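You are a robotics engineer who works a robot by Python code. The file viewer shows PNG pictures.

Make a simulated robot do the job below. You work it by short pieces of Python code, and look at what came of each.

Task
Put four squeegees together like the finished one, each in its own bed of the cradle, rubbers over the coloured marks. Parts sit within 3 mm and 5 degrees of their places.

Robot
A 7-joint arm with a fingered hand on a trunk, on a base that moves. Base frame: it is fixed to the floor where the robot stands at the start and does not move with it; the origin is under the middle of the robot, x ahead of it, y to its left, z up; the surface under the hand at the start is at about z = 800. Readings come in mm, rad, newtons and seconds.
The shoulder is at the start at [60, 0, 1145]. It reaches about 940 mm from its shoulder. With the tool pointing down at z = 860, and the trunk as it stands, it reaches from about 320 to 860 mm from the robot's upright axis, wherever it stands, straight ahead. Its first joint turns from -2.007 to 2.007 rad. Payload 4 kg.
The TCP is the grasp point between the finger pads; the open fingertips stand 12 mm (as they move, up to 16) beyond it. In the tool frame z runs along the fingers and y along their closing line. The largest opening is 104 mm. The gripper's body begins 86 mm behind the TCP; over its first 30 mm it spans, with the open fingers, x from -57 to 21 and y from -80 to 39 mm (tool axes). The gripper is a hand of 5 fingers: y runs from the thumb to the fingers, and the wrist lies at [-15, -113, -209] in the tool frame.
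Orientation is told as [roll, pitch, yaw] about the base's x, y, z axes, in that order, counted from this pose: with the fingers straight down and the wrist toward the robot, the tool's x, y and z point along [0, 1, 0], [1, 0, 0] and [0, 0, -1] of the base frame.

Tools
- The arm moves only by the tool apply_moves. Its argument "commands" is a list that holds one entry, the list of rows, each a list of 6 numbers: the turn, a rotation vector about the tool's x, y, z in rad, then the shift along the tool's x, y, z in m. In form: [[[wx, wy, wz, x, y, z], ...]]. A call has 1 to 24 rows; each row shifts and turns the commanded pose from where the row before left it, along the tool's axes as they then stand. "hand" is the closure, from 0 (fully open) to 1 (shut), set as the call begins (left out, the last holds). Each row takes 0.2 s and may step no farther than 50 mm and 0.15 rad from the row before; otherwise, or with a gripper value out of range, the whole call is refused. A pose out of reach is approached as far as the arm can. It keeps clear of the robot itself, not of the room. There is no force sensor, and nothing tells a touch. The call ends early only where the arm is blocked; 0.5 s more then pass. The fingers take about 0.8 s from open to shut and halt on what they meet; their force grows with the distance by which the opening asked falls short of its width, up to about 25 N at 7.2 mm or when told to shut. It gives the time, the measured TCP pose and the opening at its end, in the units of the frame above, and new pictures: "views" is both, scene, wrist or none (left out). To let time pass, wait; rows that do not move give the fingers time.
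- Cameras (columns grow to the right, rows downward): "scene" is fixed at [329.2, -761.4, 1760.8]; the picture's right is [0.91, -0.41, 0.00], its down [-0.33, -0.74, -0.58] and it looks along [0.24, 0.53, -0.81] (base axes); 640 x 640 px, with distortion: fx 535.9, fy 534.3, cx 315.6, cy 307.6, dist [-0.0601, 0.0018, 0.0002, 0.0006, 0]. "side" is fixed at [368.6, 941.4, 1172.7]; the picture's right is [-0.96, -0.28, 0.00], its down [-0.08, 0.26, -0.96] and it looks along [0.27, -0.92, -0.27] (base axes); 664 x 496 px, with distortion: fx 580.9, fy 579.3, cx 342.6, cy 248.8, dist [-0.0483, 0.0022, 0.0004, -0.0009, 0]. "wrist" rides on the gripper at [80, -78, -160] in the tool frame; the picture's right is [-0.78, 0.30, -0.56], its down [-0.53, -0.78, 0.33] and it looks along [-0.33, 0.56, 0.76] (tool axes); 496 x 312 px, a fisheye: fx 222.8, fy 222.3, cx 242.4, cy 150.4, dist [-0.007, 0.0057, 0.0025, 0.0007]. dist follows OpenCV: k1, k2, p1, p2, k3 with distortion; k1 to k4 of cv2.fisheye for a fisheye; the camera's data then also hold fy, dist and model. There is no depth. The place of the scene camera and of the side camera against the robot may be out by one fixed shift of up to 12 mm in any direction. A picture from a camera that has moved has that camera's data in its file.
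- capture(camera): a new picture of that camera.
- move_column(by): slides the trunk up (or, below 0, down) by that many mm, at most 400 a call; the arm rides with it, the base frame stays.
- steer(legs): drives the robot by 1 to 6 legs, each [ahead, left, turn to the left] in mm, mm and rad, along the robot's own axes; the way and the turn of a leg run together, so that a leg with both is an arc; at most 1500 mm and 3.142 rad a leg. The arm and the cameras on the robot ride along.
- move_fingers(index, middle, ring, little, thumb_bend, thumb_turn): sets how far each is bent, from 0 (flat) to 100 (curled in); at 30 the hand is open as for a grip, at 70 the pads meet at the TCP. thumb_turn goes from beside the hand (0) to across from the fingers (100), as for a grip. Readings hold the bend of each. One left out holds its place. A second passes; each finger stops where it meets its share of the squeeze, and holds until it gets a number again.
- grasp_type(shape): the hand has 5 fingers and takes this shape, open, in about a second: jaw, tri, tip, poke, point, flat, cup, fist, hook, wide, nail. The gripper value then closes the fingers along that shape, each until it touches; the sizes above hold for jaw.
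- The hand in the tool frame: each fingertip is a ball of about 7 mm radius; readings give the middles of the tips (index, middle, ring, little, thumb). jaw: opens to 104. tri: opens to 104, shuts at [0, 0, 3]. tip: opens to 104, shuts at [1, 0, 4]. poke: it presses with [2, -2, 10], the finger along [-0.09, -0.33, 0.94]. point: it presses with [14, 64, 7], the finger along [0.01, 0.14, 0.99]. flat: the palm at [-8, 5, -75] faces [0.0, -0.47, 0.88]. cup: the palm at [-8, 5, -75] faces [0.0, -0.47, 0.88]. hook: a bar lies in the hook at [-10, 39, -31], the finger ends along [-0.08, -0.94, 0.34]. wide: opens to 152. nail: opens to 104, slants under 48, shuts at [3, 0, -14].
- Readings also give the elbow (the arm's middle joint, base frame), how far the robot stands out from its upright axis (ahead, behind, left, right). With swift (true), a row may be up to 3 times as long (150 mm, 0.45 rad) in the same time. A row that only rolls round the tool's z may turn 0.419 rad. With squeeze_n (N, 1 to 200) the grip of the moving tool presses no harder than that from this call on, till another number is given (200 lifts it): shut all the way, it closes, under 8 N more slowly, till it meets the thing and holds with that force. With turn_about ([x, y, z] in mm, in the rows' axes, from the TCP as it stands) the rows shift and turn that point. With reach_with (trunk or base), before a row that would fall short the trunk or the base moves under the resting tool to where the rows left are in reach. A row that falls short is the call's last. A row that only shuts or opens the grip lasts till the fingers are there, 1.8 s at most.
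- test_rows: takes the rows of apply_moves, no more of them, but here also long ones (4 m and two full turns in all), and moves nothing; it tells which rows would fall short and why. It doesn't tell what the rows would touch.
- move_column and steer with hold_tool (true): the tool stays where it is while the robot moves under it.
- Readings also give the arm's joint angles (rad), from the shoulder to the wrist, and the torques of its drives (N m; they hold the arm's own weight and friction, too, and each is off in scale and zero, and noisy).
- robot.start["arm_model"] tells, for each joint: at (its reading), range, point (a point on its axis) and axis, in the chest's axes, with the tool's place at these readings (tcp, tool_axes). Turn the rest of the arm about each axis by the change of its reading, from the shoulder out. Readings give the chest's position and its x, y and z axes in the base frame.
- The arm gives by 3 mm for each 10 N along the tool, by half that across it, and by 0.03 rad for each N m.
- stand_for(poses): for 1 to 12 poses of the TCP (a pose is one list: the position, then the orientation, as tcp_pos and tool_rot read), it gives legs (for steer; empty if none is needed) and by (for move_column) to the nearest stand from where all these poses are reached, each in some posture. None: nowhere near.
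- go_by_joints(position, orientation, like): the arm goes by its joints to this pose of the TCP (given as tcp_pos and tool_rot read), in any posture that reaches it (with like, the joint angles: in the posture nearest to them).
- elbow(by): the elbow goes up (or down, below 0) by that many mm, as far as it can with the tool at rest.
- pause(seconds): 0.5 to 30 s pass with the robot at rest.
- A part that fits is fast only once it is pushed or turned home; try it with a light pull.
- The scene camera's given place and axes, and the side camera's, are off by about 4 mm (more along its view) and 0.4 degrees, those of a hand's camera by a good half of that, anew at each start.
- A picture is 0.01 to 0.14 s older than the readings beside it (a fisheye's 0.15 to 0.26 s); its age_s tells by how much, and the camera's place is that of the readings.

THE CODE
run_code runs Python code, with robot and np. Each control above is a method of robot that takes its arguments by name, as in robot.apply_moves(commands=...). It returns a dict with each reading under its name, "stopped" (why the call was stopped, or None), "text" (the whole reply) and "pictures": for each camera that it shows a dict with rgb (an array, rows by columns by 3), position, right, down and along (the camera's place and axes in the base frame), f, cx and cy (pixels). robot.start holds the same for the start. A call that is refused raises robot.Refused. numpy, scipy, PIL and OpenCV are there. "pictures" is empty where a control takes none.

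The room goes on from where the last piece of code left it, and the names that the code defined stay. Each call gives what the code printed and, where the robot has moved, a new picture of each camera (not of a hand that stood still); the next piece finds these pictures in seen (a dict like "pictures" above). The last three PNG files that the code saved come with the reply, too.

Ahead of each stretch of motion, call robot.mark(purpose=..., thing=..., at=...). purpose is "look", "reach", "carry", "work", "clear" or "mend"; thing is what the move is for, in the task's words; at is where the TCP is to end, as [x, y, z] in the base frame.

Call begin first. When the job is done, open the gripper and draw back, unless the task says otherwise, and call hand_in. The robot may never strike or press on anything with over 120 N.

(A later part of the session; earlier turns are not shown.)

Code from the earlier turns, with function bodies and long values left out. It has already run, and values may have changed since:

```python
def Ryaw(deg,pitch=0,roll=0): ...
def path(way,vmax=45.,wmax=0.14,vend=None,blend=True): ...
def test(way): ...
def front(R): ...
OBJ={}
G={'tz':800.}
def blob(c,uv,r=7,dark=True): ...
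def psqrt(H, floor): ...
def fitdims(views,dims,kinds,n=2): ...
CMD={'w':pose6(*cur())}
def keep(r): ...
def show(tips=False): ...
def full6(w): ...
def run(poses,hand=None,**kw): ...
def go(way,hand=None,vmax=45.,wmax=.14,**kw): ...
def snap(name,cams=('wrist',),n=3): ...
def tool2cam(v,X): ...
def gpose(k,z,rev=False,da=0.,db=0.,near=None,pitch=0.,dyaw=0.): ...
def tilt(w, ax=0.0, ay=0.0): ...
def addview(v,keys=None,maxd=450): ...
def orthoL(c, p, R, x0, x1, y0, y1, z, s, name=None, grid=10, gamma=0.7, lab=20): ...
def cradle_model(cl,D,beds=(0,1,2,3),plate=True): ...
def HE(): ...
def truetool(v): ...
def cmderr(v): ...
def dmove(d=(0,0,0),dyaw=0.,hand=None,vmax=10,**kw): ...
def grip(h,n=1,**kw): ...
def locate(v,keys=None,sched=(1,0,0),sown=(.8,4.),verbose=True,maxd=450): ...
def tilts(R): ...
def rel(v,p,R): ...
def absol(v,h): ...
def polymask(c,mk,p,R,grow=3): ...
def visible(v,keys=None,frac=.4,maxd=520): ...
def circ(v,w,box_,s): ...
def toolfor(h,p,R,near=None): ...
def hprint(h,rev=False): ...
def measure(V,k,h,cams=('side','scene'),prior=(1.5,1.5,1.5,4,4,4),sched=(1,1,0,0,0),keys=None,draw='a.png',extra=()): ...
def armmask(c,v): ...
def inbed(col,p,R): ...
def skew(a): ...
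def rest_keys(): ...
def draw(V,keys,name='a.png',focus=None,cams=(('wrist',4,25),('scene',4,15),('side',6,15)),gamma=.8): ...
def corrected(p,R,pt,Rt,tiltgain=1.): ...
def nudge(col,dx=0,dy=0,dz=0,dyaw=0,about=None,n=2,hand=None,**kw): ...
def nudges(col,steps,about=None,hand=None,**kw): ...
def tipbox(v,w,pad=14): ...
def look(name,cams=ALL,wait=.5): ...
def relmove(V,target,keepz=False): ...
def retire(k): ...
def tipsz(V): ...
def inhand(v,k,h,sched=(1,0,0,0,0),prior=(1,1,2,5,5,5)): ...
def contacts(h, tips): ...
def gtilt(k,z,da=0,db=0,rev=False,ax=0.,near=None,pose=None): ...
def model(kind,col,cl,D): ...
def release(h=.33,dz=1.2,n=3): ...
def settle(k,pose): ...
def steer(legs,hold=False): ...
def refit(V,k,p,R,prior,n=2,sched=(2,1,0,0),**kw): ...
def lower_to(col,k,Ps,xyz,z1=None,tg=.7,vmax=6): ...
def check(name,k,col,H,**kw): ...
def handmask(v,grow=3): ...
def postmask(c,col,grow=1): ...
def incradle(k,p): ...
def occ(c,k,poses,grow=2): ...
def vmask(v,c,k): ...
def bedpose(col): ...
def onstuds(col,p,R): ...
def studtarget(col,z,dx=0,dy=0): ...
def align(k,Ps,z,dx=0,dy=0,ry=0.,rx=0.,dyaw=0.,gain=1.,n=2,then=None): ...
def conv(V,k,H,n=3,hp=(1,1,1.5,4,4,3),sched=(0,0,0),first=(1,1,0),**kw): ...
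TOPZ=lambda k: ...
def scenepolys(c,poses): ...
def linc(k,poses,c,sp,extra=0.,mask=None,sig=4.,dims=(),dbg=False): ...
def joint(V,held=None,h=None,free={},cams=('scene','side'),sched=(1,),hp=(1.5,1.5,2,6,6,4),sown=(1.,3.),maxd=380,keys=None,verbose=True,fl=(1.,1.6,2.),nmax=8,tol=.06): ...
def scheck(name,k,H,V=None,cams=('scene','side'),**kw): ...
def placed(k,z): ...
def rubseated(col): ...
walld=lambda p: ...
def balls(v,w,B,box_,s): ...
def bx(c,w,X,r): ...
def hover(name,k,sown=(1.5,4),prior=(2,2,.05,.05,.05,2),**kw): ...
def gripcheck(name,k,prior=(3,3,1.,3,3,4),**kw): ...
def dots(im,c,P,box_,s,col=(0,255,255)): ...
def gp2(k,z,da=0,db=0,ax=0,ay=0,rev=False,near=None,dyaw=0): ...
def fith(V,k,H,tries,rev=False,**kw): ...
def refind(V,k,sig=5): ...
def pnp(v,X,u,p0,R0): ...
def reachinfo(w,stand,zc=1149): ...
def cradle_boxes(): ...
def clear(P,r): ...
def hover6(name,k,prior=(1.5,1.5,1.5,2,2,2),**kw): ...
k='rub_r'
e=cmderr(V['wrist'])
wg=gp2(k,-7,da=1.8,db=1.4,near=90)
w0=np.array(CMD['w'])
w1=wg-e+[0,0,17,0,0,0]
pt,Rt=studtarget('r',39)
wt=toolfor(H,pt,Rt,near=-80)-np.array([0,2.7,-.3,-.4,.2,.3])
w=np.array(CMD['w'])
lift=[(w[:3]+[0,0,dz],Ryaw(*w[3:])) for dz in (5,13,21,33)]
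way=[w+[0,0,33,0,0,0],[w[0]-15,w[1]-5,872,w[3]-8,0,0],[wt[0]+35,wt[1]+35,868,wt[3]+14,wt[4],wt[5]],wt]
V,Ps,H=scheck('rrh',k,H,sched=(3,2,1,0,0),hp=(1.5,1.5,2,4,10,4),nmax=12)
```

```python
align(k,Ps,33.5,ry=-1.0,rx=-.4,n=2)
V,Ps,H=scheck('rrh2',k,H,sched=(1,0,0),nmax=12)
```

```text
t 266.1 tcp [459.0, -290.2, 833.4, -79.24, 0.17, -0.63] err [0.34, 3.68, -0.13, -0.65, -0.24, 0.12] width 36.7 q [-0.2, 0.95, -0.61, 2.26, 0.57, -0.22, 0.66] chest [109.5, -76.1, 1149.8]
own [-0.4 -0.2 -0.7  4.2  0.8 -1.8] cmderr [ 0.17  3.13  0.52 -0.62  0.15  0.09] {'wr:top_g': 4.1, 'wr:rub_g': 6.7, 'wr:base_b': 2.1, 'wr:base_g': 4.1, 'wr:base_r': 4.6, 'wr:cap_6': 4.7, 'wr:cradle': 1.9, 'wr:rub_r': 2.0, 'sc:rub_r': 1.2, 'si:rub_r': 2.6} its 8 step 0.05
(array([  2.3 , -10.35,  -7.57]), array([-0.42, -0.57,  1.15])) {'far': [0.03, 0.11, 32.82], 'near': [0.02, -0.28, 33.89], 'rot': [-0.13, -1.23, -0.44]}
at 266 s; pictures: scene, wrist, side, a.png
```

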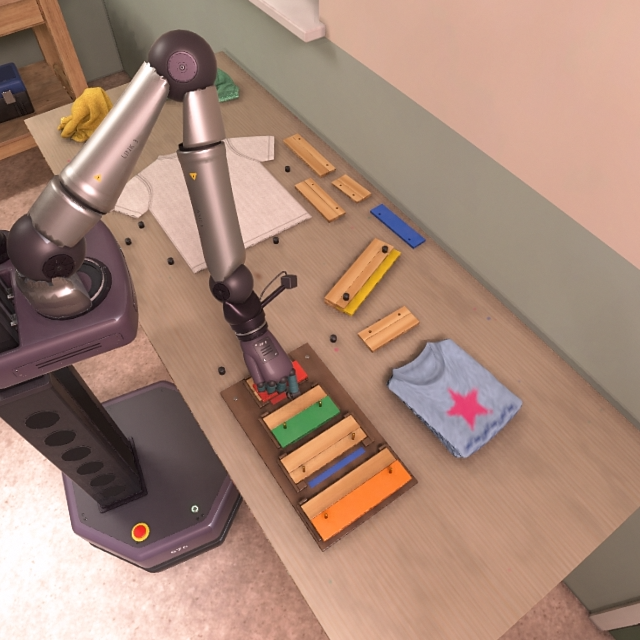

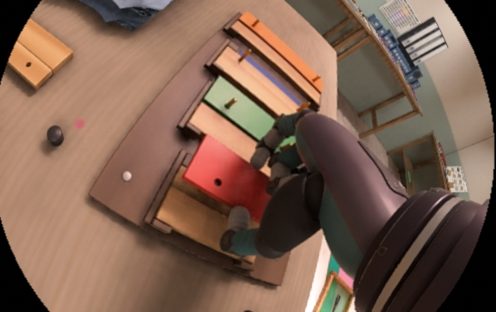

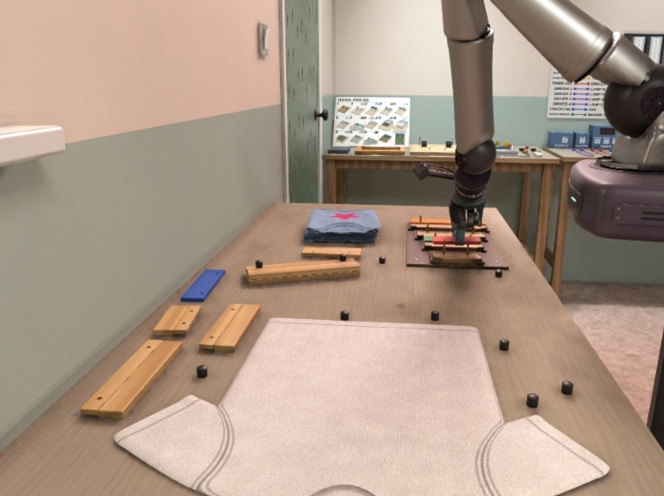

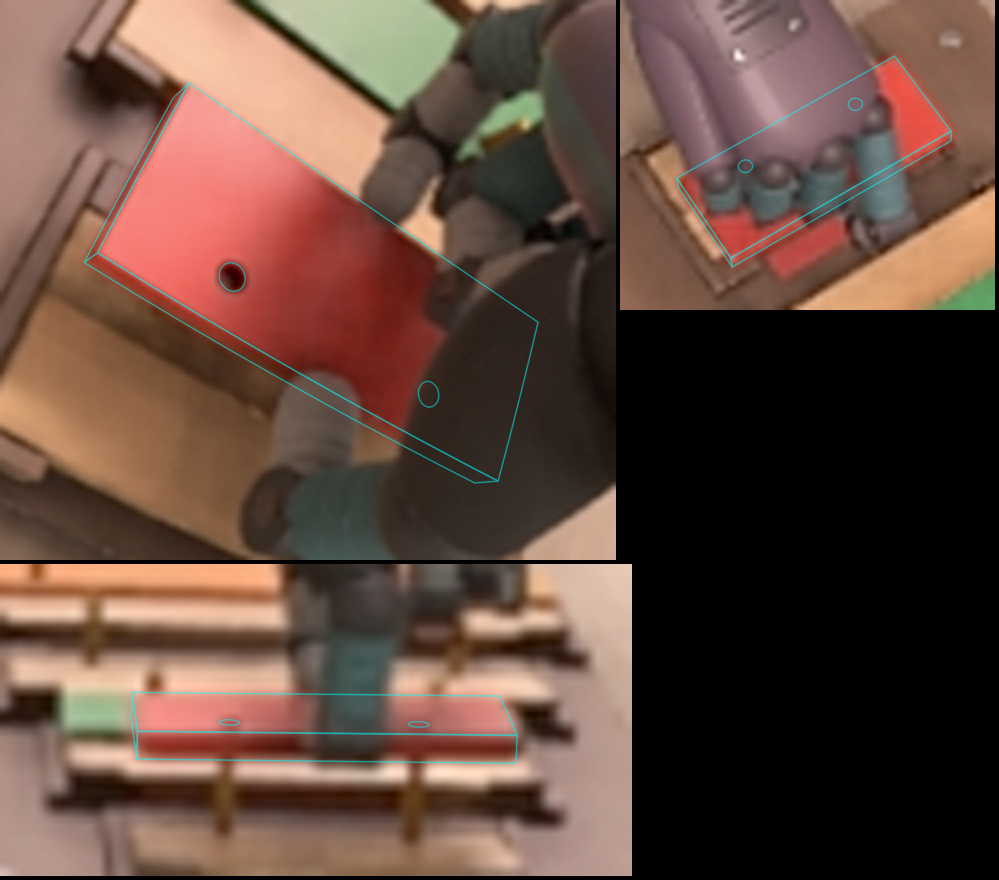

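```python
nudges('r',[(0,0,-1.5,.2),(0,.05,-3.5,.3),(0,.1,-6,.3),(0,.1,-8.5,.3)],about=np.array(CMD['w'][:3]))
V,Ps,H=scheck('rrh3',k,H,sched=(2,1,0,0),hp=(1.5,1.5,2,4,10,4),nmax=12)
```

```text
t 267.7 tcp [458.3, -291.6, 825.1, -78.72, 0.34, -0.74] err [-0.38, 2.38, 0.07, -0.44, -0.07, 0.0] width 35.5 q [-0.18, 0.97, -0.59, 2.25, 0.56, -0.25, 0.67] chest [109.5, -76.0, 1149.8]
own [ 0.2 -0.3  0.2  3.5 -2.   0. ] cmderr [ 0.44  2.43  0.29 -0.51  0.05  0.06] {'wr:top_g': 4.2, 'wr:rub_g': 6.8, 'wr:base_b': 1.7, 'wr:base_g': 3.2, 'wr:base_r': 6.0, 'wr:cap_6': 4.6, 'wr:cradle': 1.5, 'wr:rub_r': 1.1, 'sc:rub_r': 1.0, 'si:rub_r': 3.0} its 14 step 0.13
(array([  1.68, -11.05,  -6.47]), array([-2.  , -2.29, -0.  ])) {'far': [0.65, -0.45, 22.23], 'near': [0.57, 0.5, 24.83], 'rot': [1.57, -2.96, 1.13]}
at 268 s; pictures: scene, wrist, side, a.png
```

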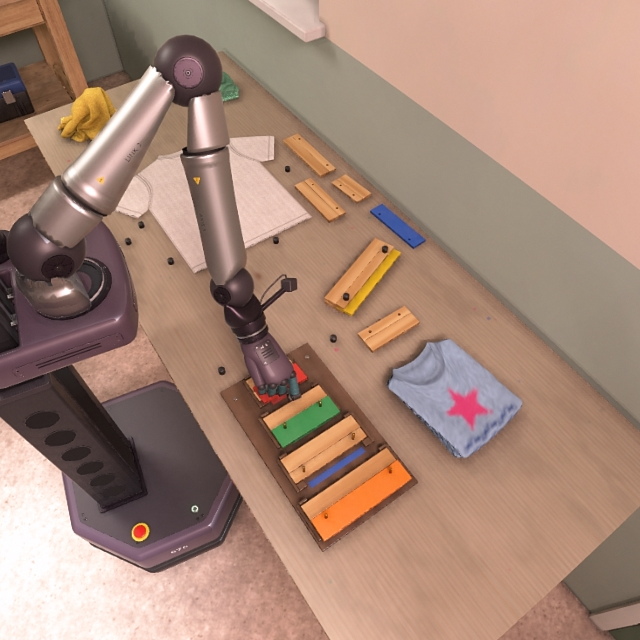

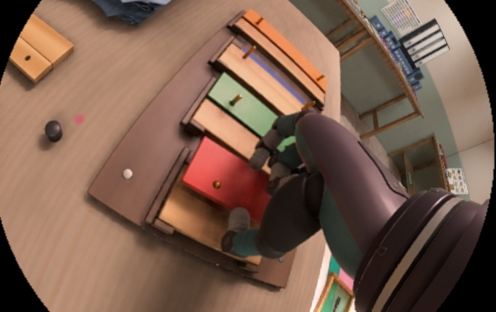

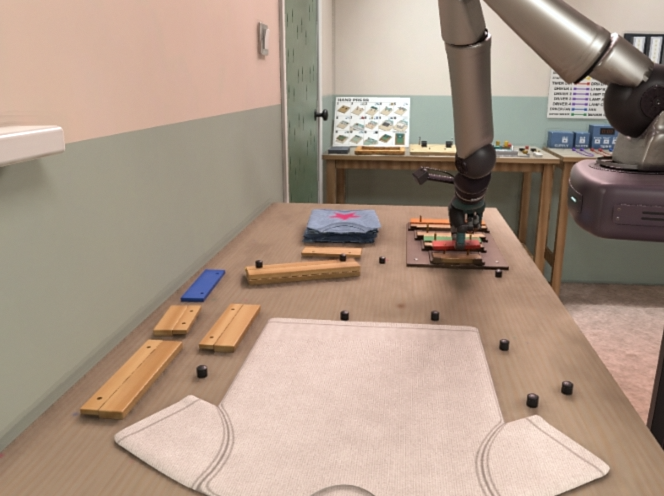

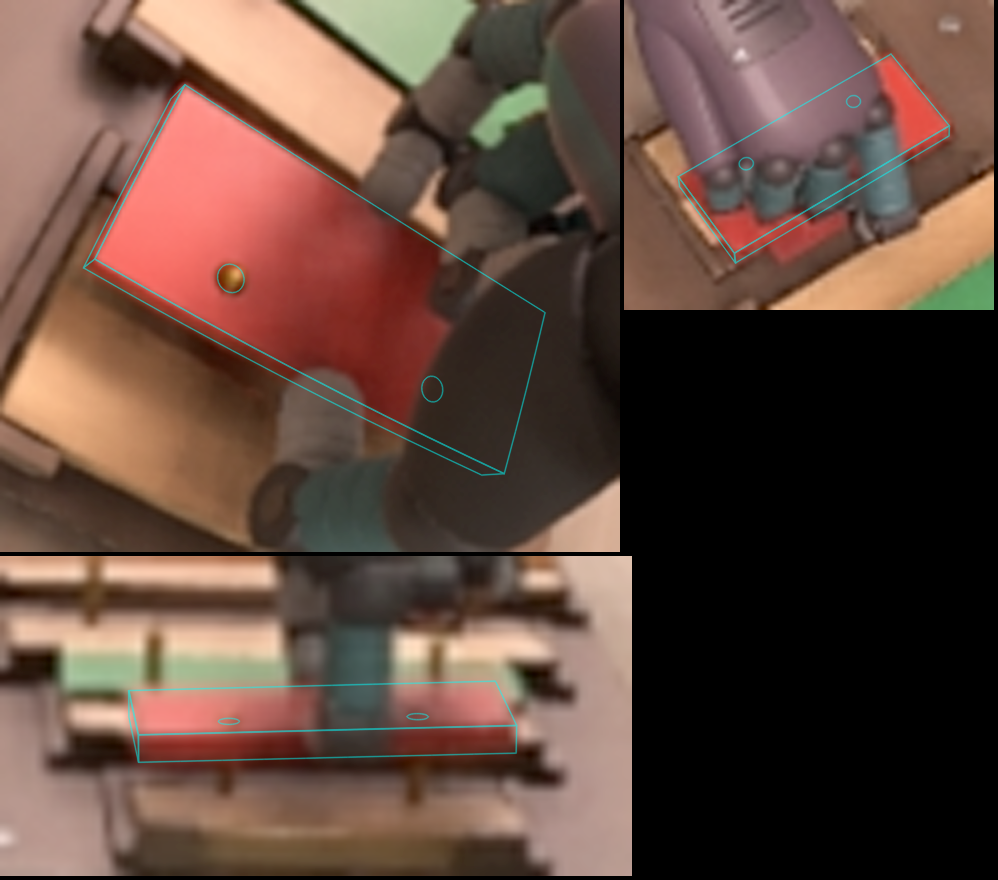

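```python
nudges('r',[(-.2,0,-3,-.3),(-.3,0,-7,-.4),(-.3,0,-11,-.4),(-.3,0,-13,-.4)],about=np.array(CMD['w'][:3]))
robot.mark(purpose='clear',thing='red rubber',at=[460,-290,850])
w=np.array(CMD['w']);run([(w[:3]+[0,0,dz],Ryaw(*w[3:])) for dz in (0,.5,6,20,34)],hand=1-48/104)
V=look('rrd');show()
def seatcheck(V,k,z):
    col=k[-1];placed(k,z)
    if k[:3]=='rub': OBJ[k]['mk']=rubseated(col)
    Ps=joint(V,free={k:[1,1,3,3,3,1],'base_'+col:[1,1,.05,.05,.05,.5]},sched=(2,1,0),nmax=12);settle('base_'+col,Ps['base_'+col]);print(onstuds(col,*Ps[k]),inbed(col,*Ps['base_'+col]))
    o=OBJ[k];o['p'],o['R']=Ps[k];draw(V,[k],cams=(('wrist',4,20),('scene',5,10),('side',8,15)));settle(k,Ps[k]);return Ps
Ps=seatcheck(V,k,7.2)
```

```text
t 271.5 tcp [458.8, -291.4, 847.7, -79.18, 0.29, -0.97] err [-0.18, 2.53, 1.67, -0.5, -0.13, -0.23] width 48.0 q [-0.22, 0.91, -0.65, 2.27, 0.58, -0.19, 0.64] chest [109.4, -76.0, 1149.8]
own [-0.4  1.5 -1.   4.  -3.6 -1.7] cmderr [-0.52  2.56  0.19 -0.56  0.07 -0.07] {'wr:top_g': 4.6, 'wr:rub_r': 1.4, 'wr:rub_g': 5.5, 'wr:base_b': 2.1, 'wr:base_g': 7.0, 'wr:base_r': 2.7, 'wr:cap_6': 3.5, 'wr:cradle': 3.2, 'sc:rub_r': 1.1, 'sc:base_r': 0.7, 'si:rub_r': 3.0, 'si:base_r': 2.6} its 14 step 0.15
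{'far': [-0.08, -0.31, 8.31], 'near': [-0.08, 0.4, 8.13], 'rot': [-0.21, 0.2, 0.82]} (array([ 0.85,  0.33, -0.  ]), array([-0.  , -0.01,  0.31]))
at 271 s; pictures: scene, wrist, side, a.png
```

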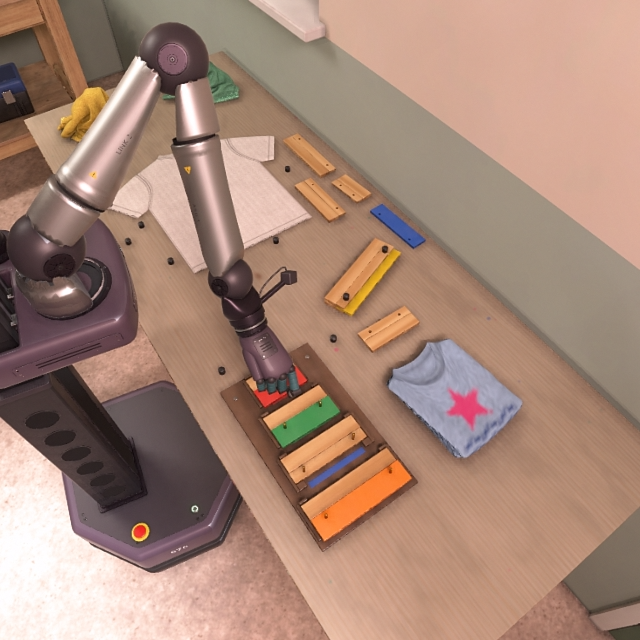

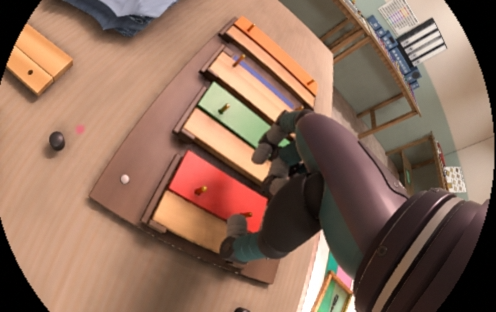

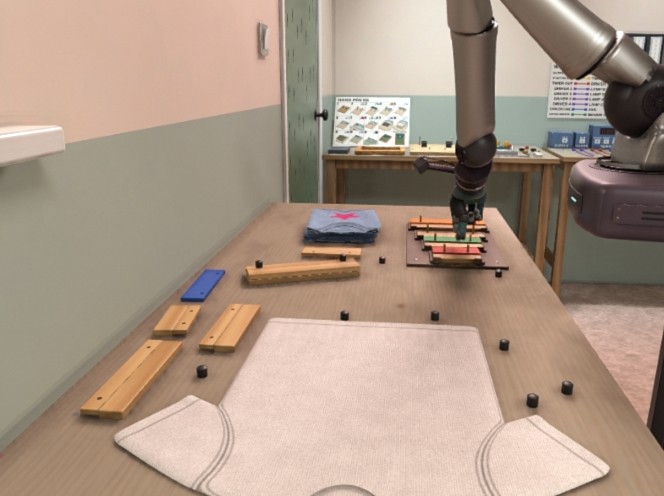

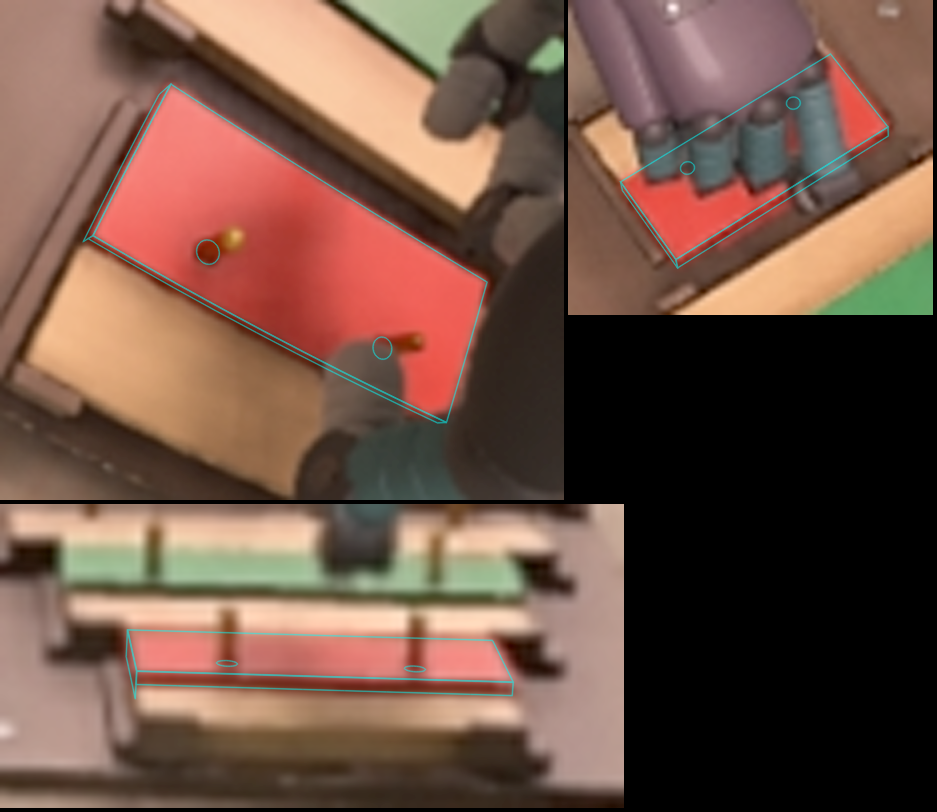

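```python
k='rub_b';o=OBJ[k]
def hookpose(y,z):
    o=OBJ[k];yaw=front(o['R'])-7;tip=o['p']+o['R']@[0,y,0];R=Ryaw(yaw)
    t=tip-R@[.6,59.4,0];return np.array([t[0],t[1],G['tz']+z,yaw,0,0])
wh=hookpose(41,42);print(wh.round(1),walld(o['p']+o['R']@[0,41,0]))
way=[[480,-265,880,-70,0,0],[800,-15,878,3,0,0],list(wh)]
print(test(way))
robot.mark(purpose='reach',thing='blue rubber',at=[float(x) for x in hookpose(41,12.5)[:3]])
ps=path([CMD['w']]+[full6(w) for w in way]);run(ps,hand=0.,squeeze_n=12)
V=hover('a12',k,sched=(2,1,0),nmax=12)
```

```text
[868.7  15.  843.5   6.3   0.    0. ] 27.095895013235364
every row is in reach
fingertips at the last pose, as now bent (base frame): [[899.0, 21.0, 858.0], [865.0, 7.0, 891.0], [864.0, -9.0, 899.0], [864.0, -20.0, 906.0], [836.0, 14.0, 858.0]]
t 275.5 tcp [870.5, 15.2, 843.1, 5.67, 0.17, -0.0] err [1.81, 0.17, -0.36, -0.65, 0.17, -0.0] width 94.7 q [-0.1, 1.19, 0.01, 1.08, -0.05, 0.23, 0.05] chest [109.9, -75.2, 1149.4]
  bend [32.0, 93.0, 95.0, 96.0, 32.0, 97.0] tips [[-0.9, 58.3, 2.1], [-9.0, -3.7, -46.2], [-25.1, -6.8, -55.4], [-36.1, -7.7, -62.3], [-0.2, -60.3, 2.4]] tau [-1.1, -22.64, -1.09, -8.61, -0.14, -1.07, -0.32]
own [-0.3 -0.7 -0.8 -0.5  1.8  0.8] cmderr [-0.16 -0.17 -0.4  -0.51  0.27 -0.05] {'wr:top_b': 2.1, 'wr:top_r': 3.4, 'wr:rub_b': 1.7, 'sc:rub_b': 2.2, 'si:rub_b': 1.3} its 5 step 0.05
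moved [-0.15 -0.18  0.01] 0.17 tips over table [39.2 87.8 39.5] tips in part [[2.0, 39.6, 39.2], [1.7, -22.7, 87.8], [-14.6, -77.8, 39.5]]
at 276 s; pictures: scene, wrist, side, a.png
```

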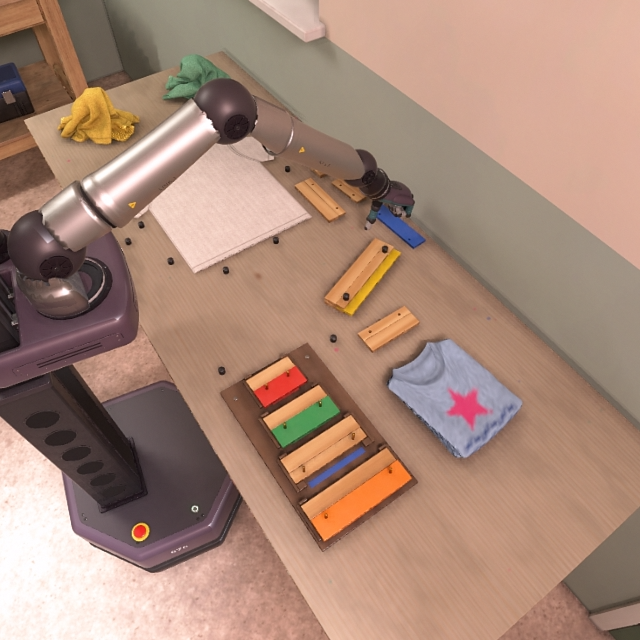

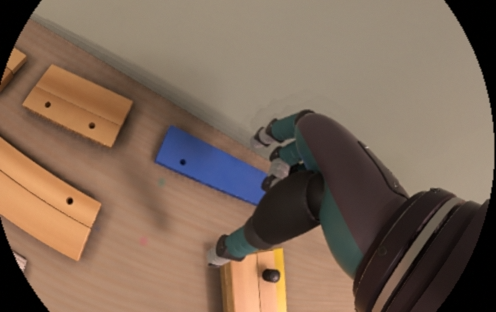

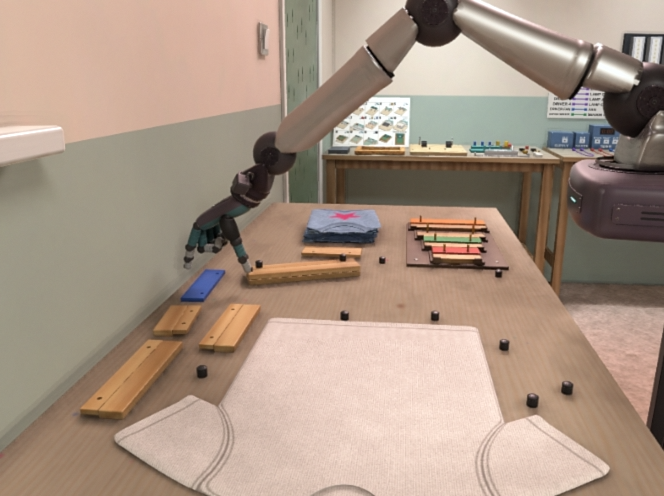

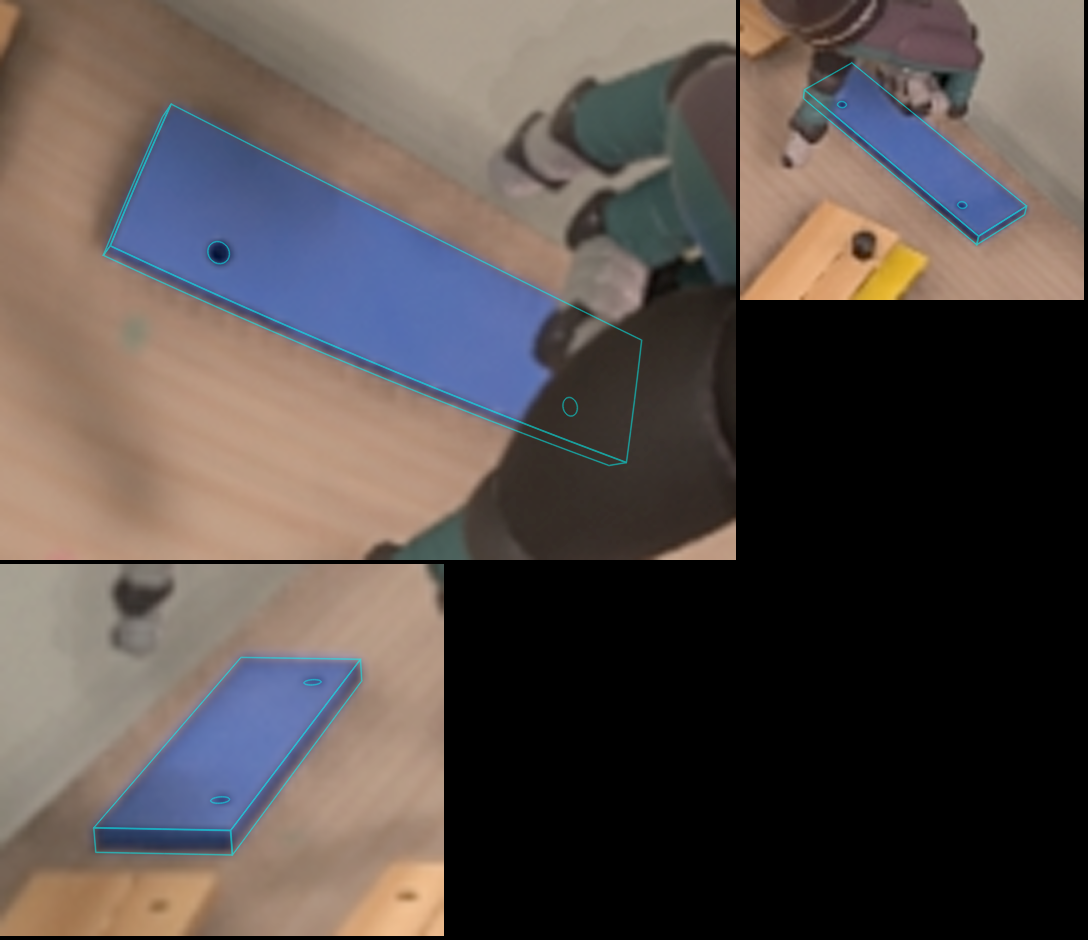

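```python
o=OBJ[k];R=o['R'];w=np.array(CMD['w']);Rw=Ryaw(*w[3:])
robot.mark(purpose='work',thing='blue rubber',at=[float(x) for x in w[:3]+R@[-1.5,-21,-29]])
run([(w[:3]+R@np.array(d,float),Rw) for d in ((-.5,.3,-7),(-1.2,.6,-18),(-1.5,.6,-26),(-1.5,0,-29),(-1.5,-4,-29.2),(-1.5,-10,-29.2),(-1.5,-16,-29.2),(-1.5,-20.5,-29.2),(-1.5,-21,-29.2),(-1.5,-19,-24),(-1.5,-17,-19))])
retire(k);o.update(held=False);o['p']=o['p']+R@[0,-18.5,0]
e=cmderr(V['wrist']);wg=gp2(k,-7,da=1.8,db=0,near=0);w1=wg-e+[0,0,17,0,0,0];w0=np.array(CMD['w'])
robot.mark(purpose='reach',thing='blue rubber',at=[float(x) for x in wg[:3]])
ws=[np.r_[(w0+(w1-w0)*t)[:2],w0[2]+(w1[2]-w0[2])*s,(w0+(w1-w0)*t)[3:]] for t,s in ((.1,0),(.4,0),(.75,.3),(.95,.75),(1,1))]
run([(x[:3],Ryaw(*x[3:])) for x in ws],hand=1-47/104)
V=look('a13');show(True);Ps=refind(V,k)
```

```text
t 281.7 tcp [881.5, 8.5, 811.5, 13.46, -0.11, -0.11] err [1.28, -0.54, -0.37, -0.54, 0.16, -0.17] width 47.1 q [0.02, 1.31, 0.19, 0.96, -0.13, 0.25, -0.15] chest [110.0, -75.4, 1149.4]
  bend [61.0, 93.0, 95.0, 96.0, 39.0, 100.0] tips [[1.7, 31.0, -14.2], [-9.9, -2.8, -47.3], [-25.5, -6.7, -56.1], [-35.9, -7.5, -62.2], [1.4, -30.8, -15.1]] tau [-1.08, -22.99, 0.36, -8.63, -0.12, -1.07, -0.31]
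own [-0.  -1.4  0.5 -0.4 -0.5  0.9] cmderr [ 1.17 -0.6  -0.71 -0.47  0.12 -0.25] {'wr:top_b': 4.3, 'wr:top_r': 2.3, 'wr:rub_b': 0.5, 'sc:rub_b': 1.7, 'si:rub_b': 1.1} its 5 step 0.05
[874.8   9.3 801.5] 13.63 [24.  57.  24.7] [[0.7, 37.2, 24.0], [12.1, 3.2, 57.0], [0.9, -24.7, 24.7]]
at 282 s; pictures: scene, wrist, side, a.png
```

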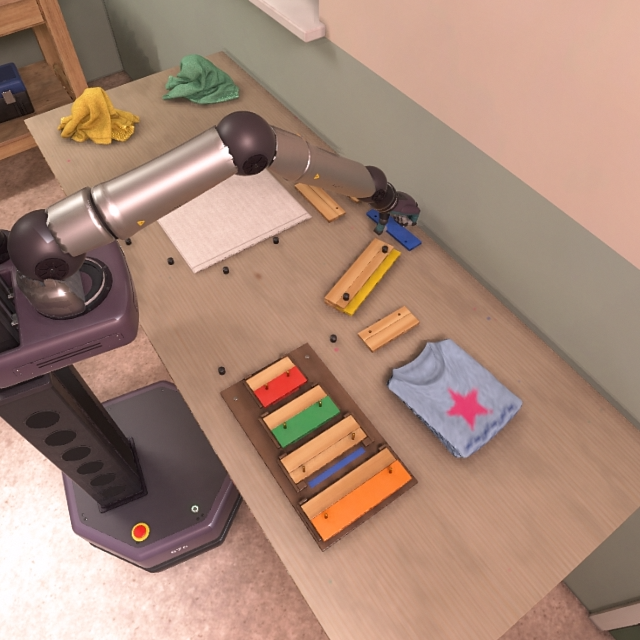

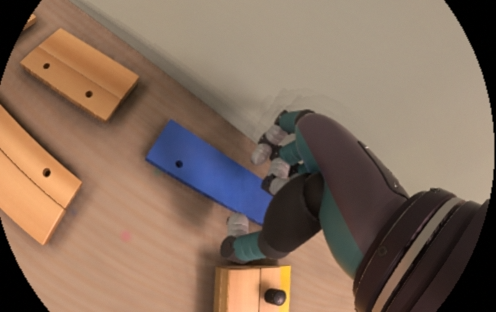

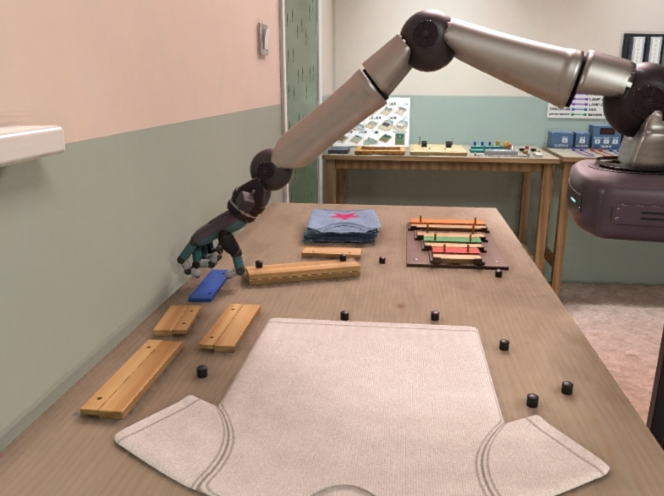

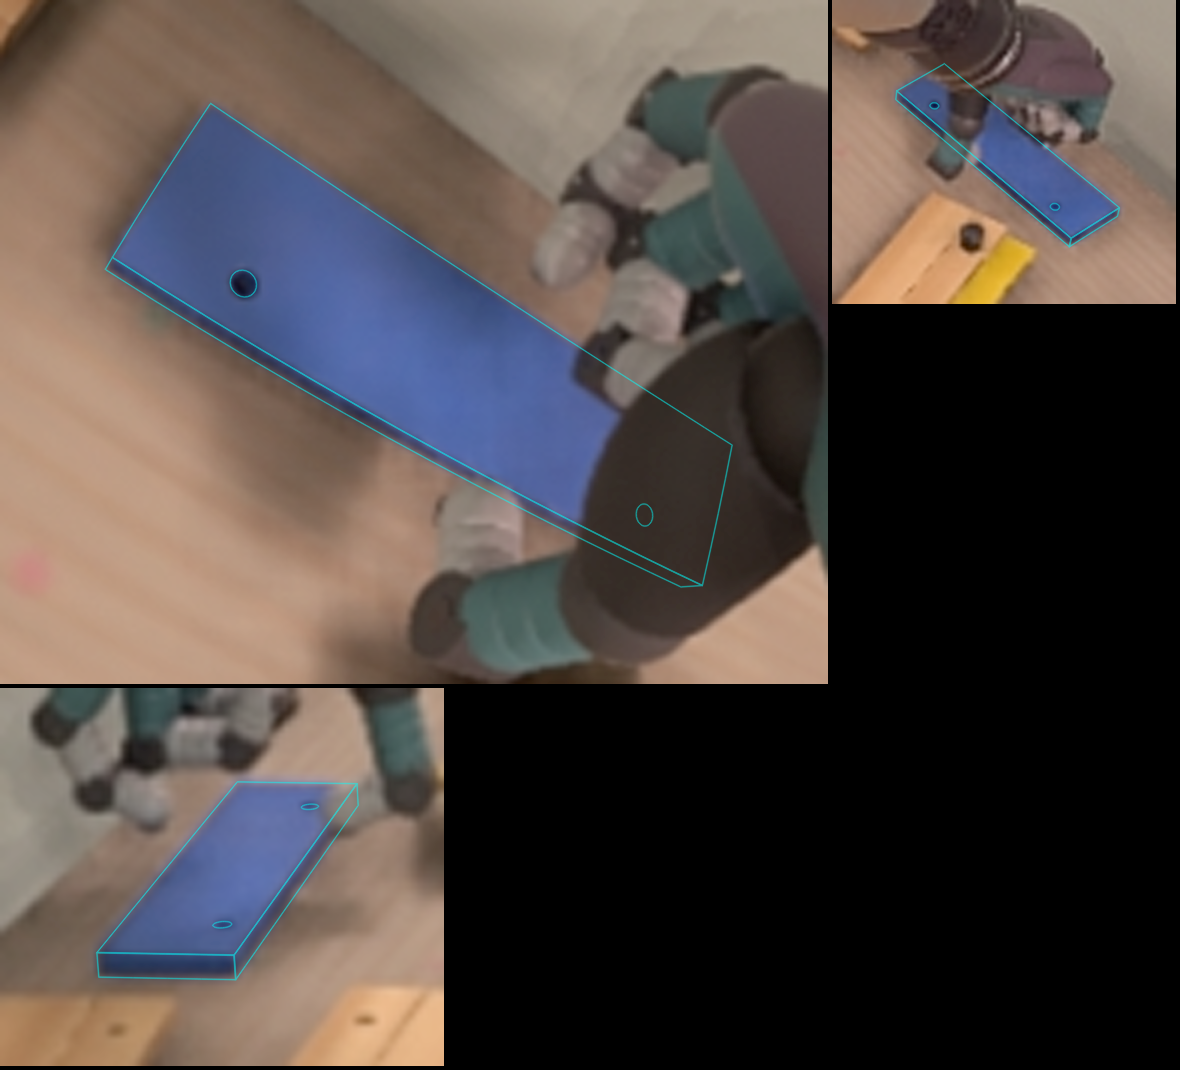

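```python
R=OBJ[k]['R'];w=np.array(CMD['w']);Rw=Ryaw(*w[3:]);print(hprint(rel(V['wrist'],*Ps[k])))
run([(w[:3]+R@np.array(d,float),Rw) for d in ((-.5,2,-3),(-.7,3,-9),(-.7,3,-14.5),(-.7,3,-17.5))])
grip(1,squeeze_n=5)
V,Ps,H=gripcheck('rbg',k,nmax=12)
```

```text
(array([ 2.42, -6.22,  9.66]), array([ 0.16,  0.2 , -0.1 ]))
t 284.6 tcp [885.4, 10.8, 794.1, 13.46, -0.11, -0.11] err [2.43, 0.37, -0.27, -0.54, 0.16, -0.17] width 36.9 q [0.01, 1.35, 0.19, 0.92, -0.13, 0.24, -0.16] chest [109.9, -75.4, 1149.4]
  bend [67.0, 99.0, 100.0, 100.0, 46.0, 100.0] tips [[2.1, 24.9, -13.9], [-8.7, -1.4, -56.2], [-25.3, -6.2, -62.8], [-35.8, -6.7, -69.2], [0.3, -25.7, -15.3]] tau [-1.0, -22.96, 0.32, -9.05, -0.15, -1.15, -0.33]
own [-0.7 -1.1 -0.1 -0.4  0.5  0.5] cmderr [ 0.81 -0.68 -0.09 -0.49  0.14 -0.3 ] {'wr:top_b': 2.6, 'wr:top_r': 3.0, 'wr:rub_b': 1.1, 'sc:rub_b': 1.7, 'si:rub_b': 2.1} its 6 step 0.06
(array([  1.95, -10.41,  -7.15]), array([ 0.02,  0.49, -0.14])) moved [-1.6 -0.1 -0.1] [-0.24  0.12] contacts [[-0.1, 35.3, 6.8], [10.3, 9.0, 49.1], [1.5, -15.3, 8.2]] little [37.2  3.6 62.4]
at 285 s; pictures: scene, wrist, side, a.png
```

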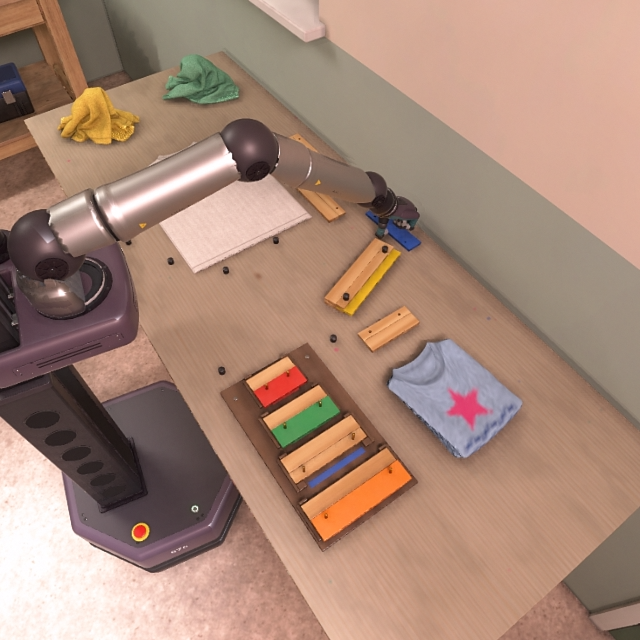

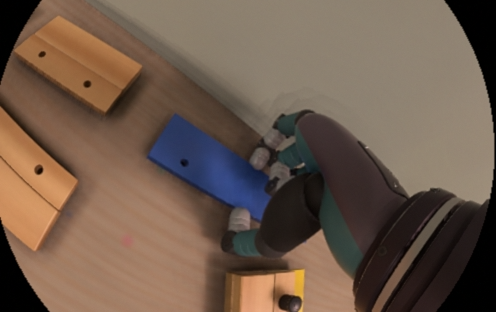

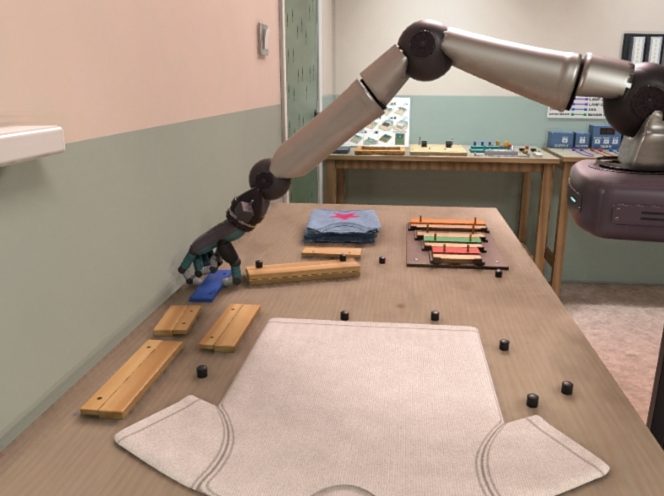

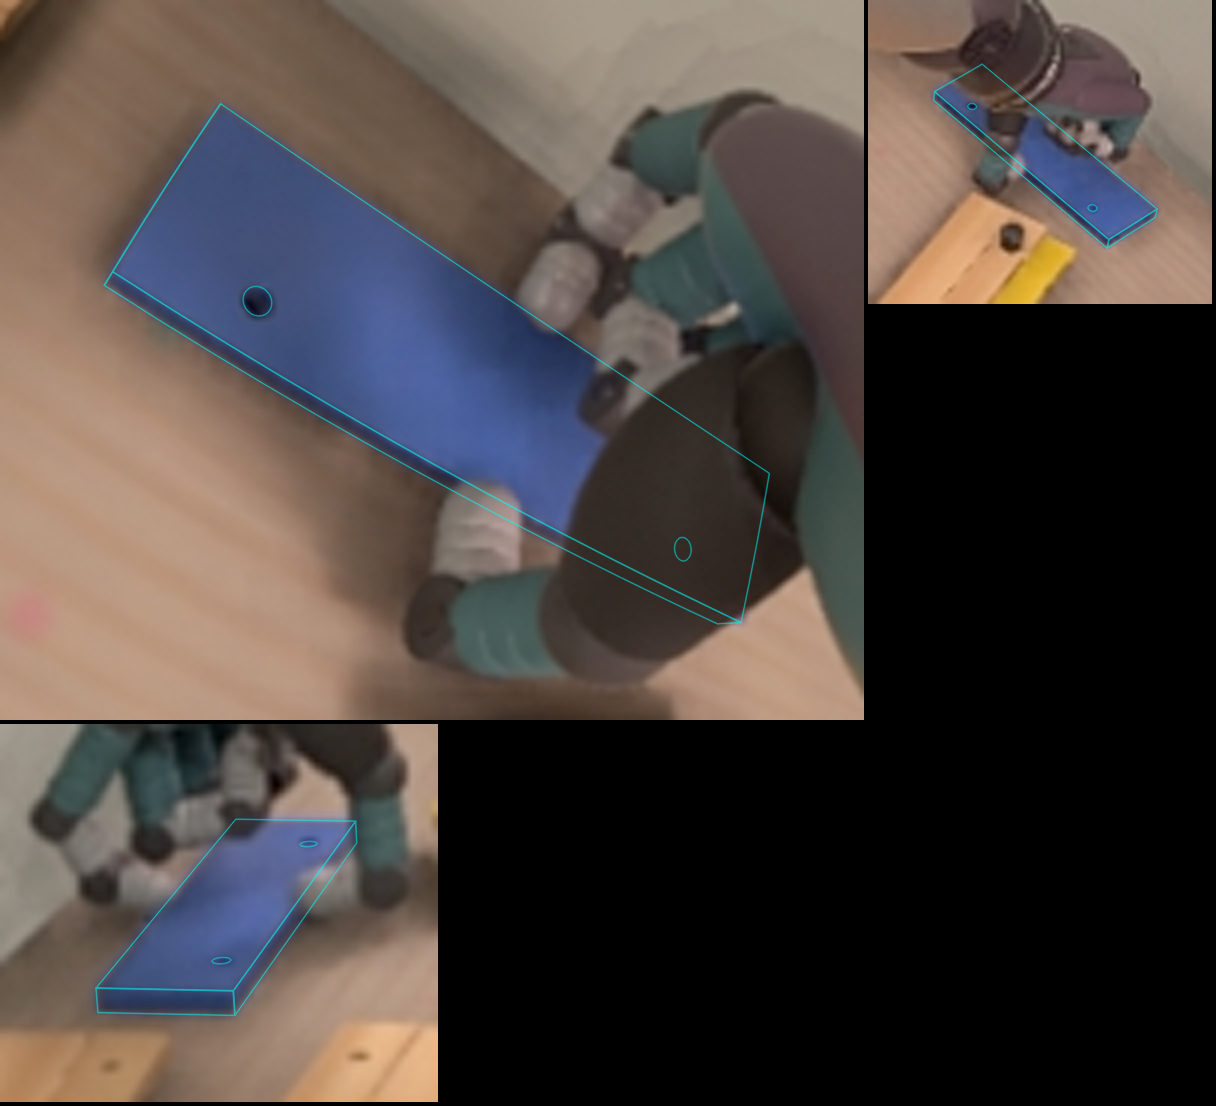

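```python
settle(k,Ps[k]);retire(k)
pt,Rt=studtarget('b',43);wt=toolfor(H,pt,Rt,near=-80)-np.array([-.3,2.3,.2,-.4,.1,0]);print(wt.round(1))
robot.mark(purpose='carry',thing='blue rubber',at=[float(x) for x in toolfor(H,*studtarget('b',8),near=-80)[:3]])
w=np.array(CMD['w']);lift=[(w[:3]+[0,0,dz],Ryaw(*w[3:])) for dz in (5,13,21,33)]
way=[w+[0,0,33,0,0,0],[w[0]-14,w[1]-6,880,w[3]-2,0,0],[690,-200,885,-35,0,0],[wt[0]+22,wt[1]+28,875,wt[3]+5,wt[4],wt[5]],wt]
print(test([list(x) for x in way]))
run(lift+path([list(x) for x in way],vmax=38,wmax=.12))
V,Ps,H=scheck('rbh',k,H,sched=(3,2,1,0,0),hp=(1.5,1.5,2,4,10,4),nmax=12)
```

```text
[ 4.895e+02 -4.673e+02  8.440e+02 -7.970e+01 -1.000e-01 -5.000e-01]
every row is in reach
fingertips at the last pose, as now bent (base frame): [[497.0, -493.0, 856.0], [482.0, -469.0, 898.0], [465.0, -468.0, 905.0], [454.0, -469.0, 911.0], [487.0, -443.0, 857.0]]
t 291.0 tcp [488.5, -464.3, 843.7, -80.16, -0.29, -0.8] err [-0.97, 3.0, -0.3, -0.46, -0.17, -0.32] width 36.5 q [0.31, 0.97, -0.56, 1.88, 0.33, -0.09, 0.52] chest [108.4, -76.0, 1148.6]
own [-0.4 -0.1 -1.4 -1.8  4.5  0.1] cmderr [-1.26  1.65 -0.96 -0.41 -0.22 -0.68] {'wr:rub_o': 7.8, 'wr:rub_g': 4.6, 'wr:base_b': 1.6, 'wr:base_o': 2.3, 'wr:base_g': 2.1, 'wr:cradle': 3.6, 'wr:rub_b': 1.5, 'sc:rub_b': 2.2, 'si:rub_b': 2.0} its 8 step 0.06
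(array([  1.73, -10.69,  -7.4 ]), array([ 0.45, -0.89, -0.35])) {'far': [1.23, -0.04, 40.04], 'near': [1.16, 0.34, 43.98], 'rot': [-0.12, -2.06, 0.2]}
at 291 s; pictures: scene, wrist, side, a.png
```

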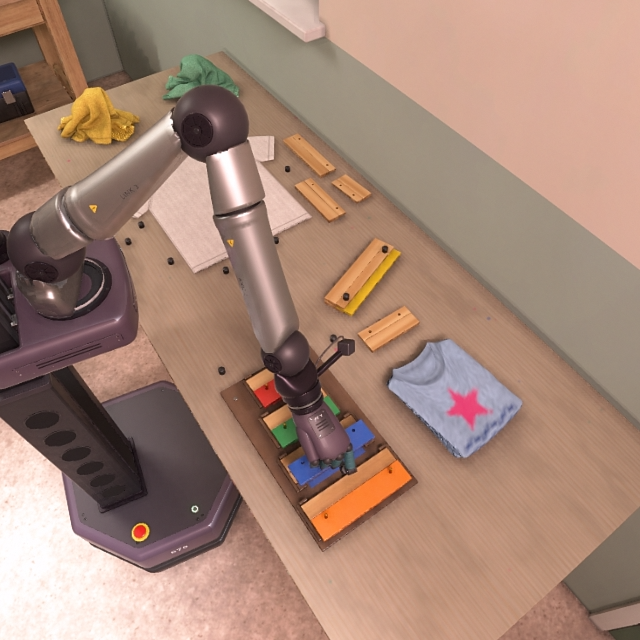

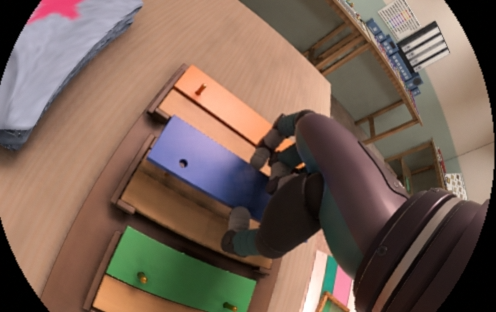

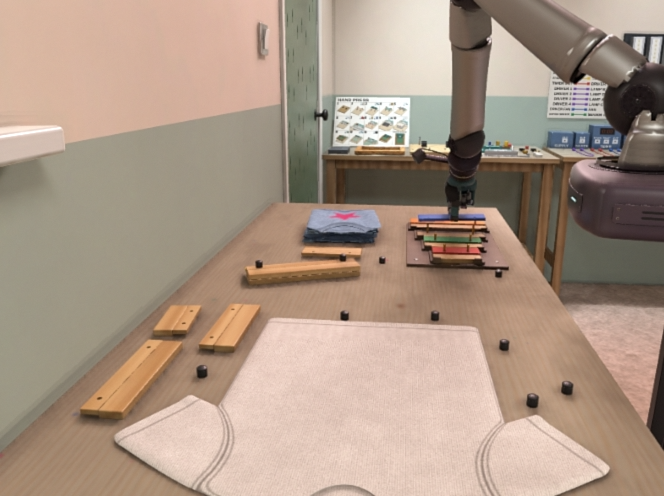

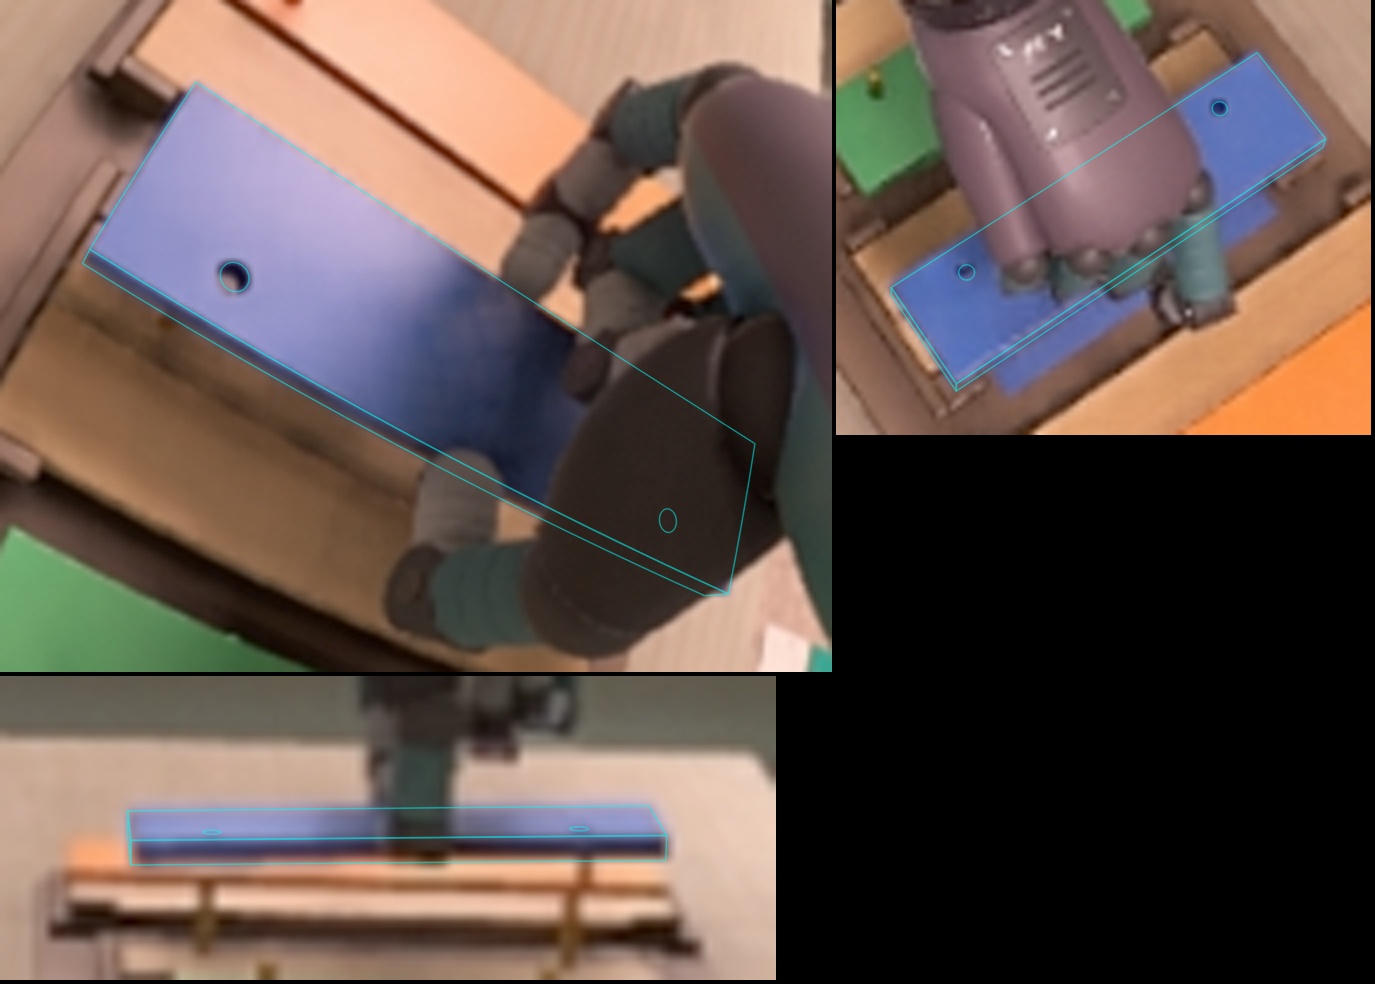

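```python
align(k,Ps,34.8,ry=-1.6,rx=-.1,n=2)
V,Ps,H=scheck('rbh2',k,H,sched=(1,0,0),nmax=12)
```

```text
t 292.4 tcp [490.0, -464.8, 837.8, -80.1, -0.17, -0.17] err [-0.62, 2.14, 1.01, -0.21, -0.04, -0.14] width 36.5 q [0.33, 0.98, -0.54, 1.88, 0.33, -0.11, 0.52] chest [108.4, -76.0, 1148.6]
own [-0.2  0.2 -1.  -2.3  3.1 -0. ] cmderr [-1.51  2.17 -0.42 -0.19 -0.14 -0.29] {'wr:rub_o': 3.8, 'wr:rub_g': 4.4, 'wr:base_b': 1.1, 'wr:base_o': 1.6, 'wr:base_g': 0.9, 'wr:cradle': 2.4, 'wr:rub_b': 0.9, 'sc:rub_b': 1.5, 'si:rub_b': 1.6} its 4 step 0.02
(array([  1.82, -10.62,  -7.22]), array([-0.36, -1.01, -0.15])) {'far': [0.18, -0.5, 33.92], 'near': [0.15, -0.47, 36.47], 'rot': [0.63, -1.33, 0.02]}
at 292 s; pictures: scene, wrist, side, a.png
```

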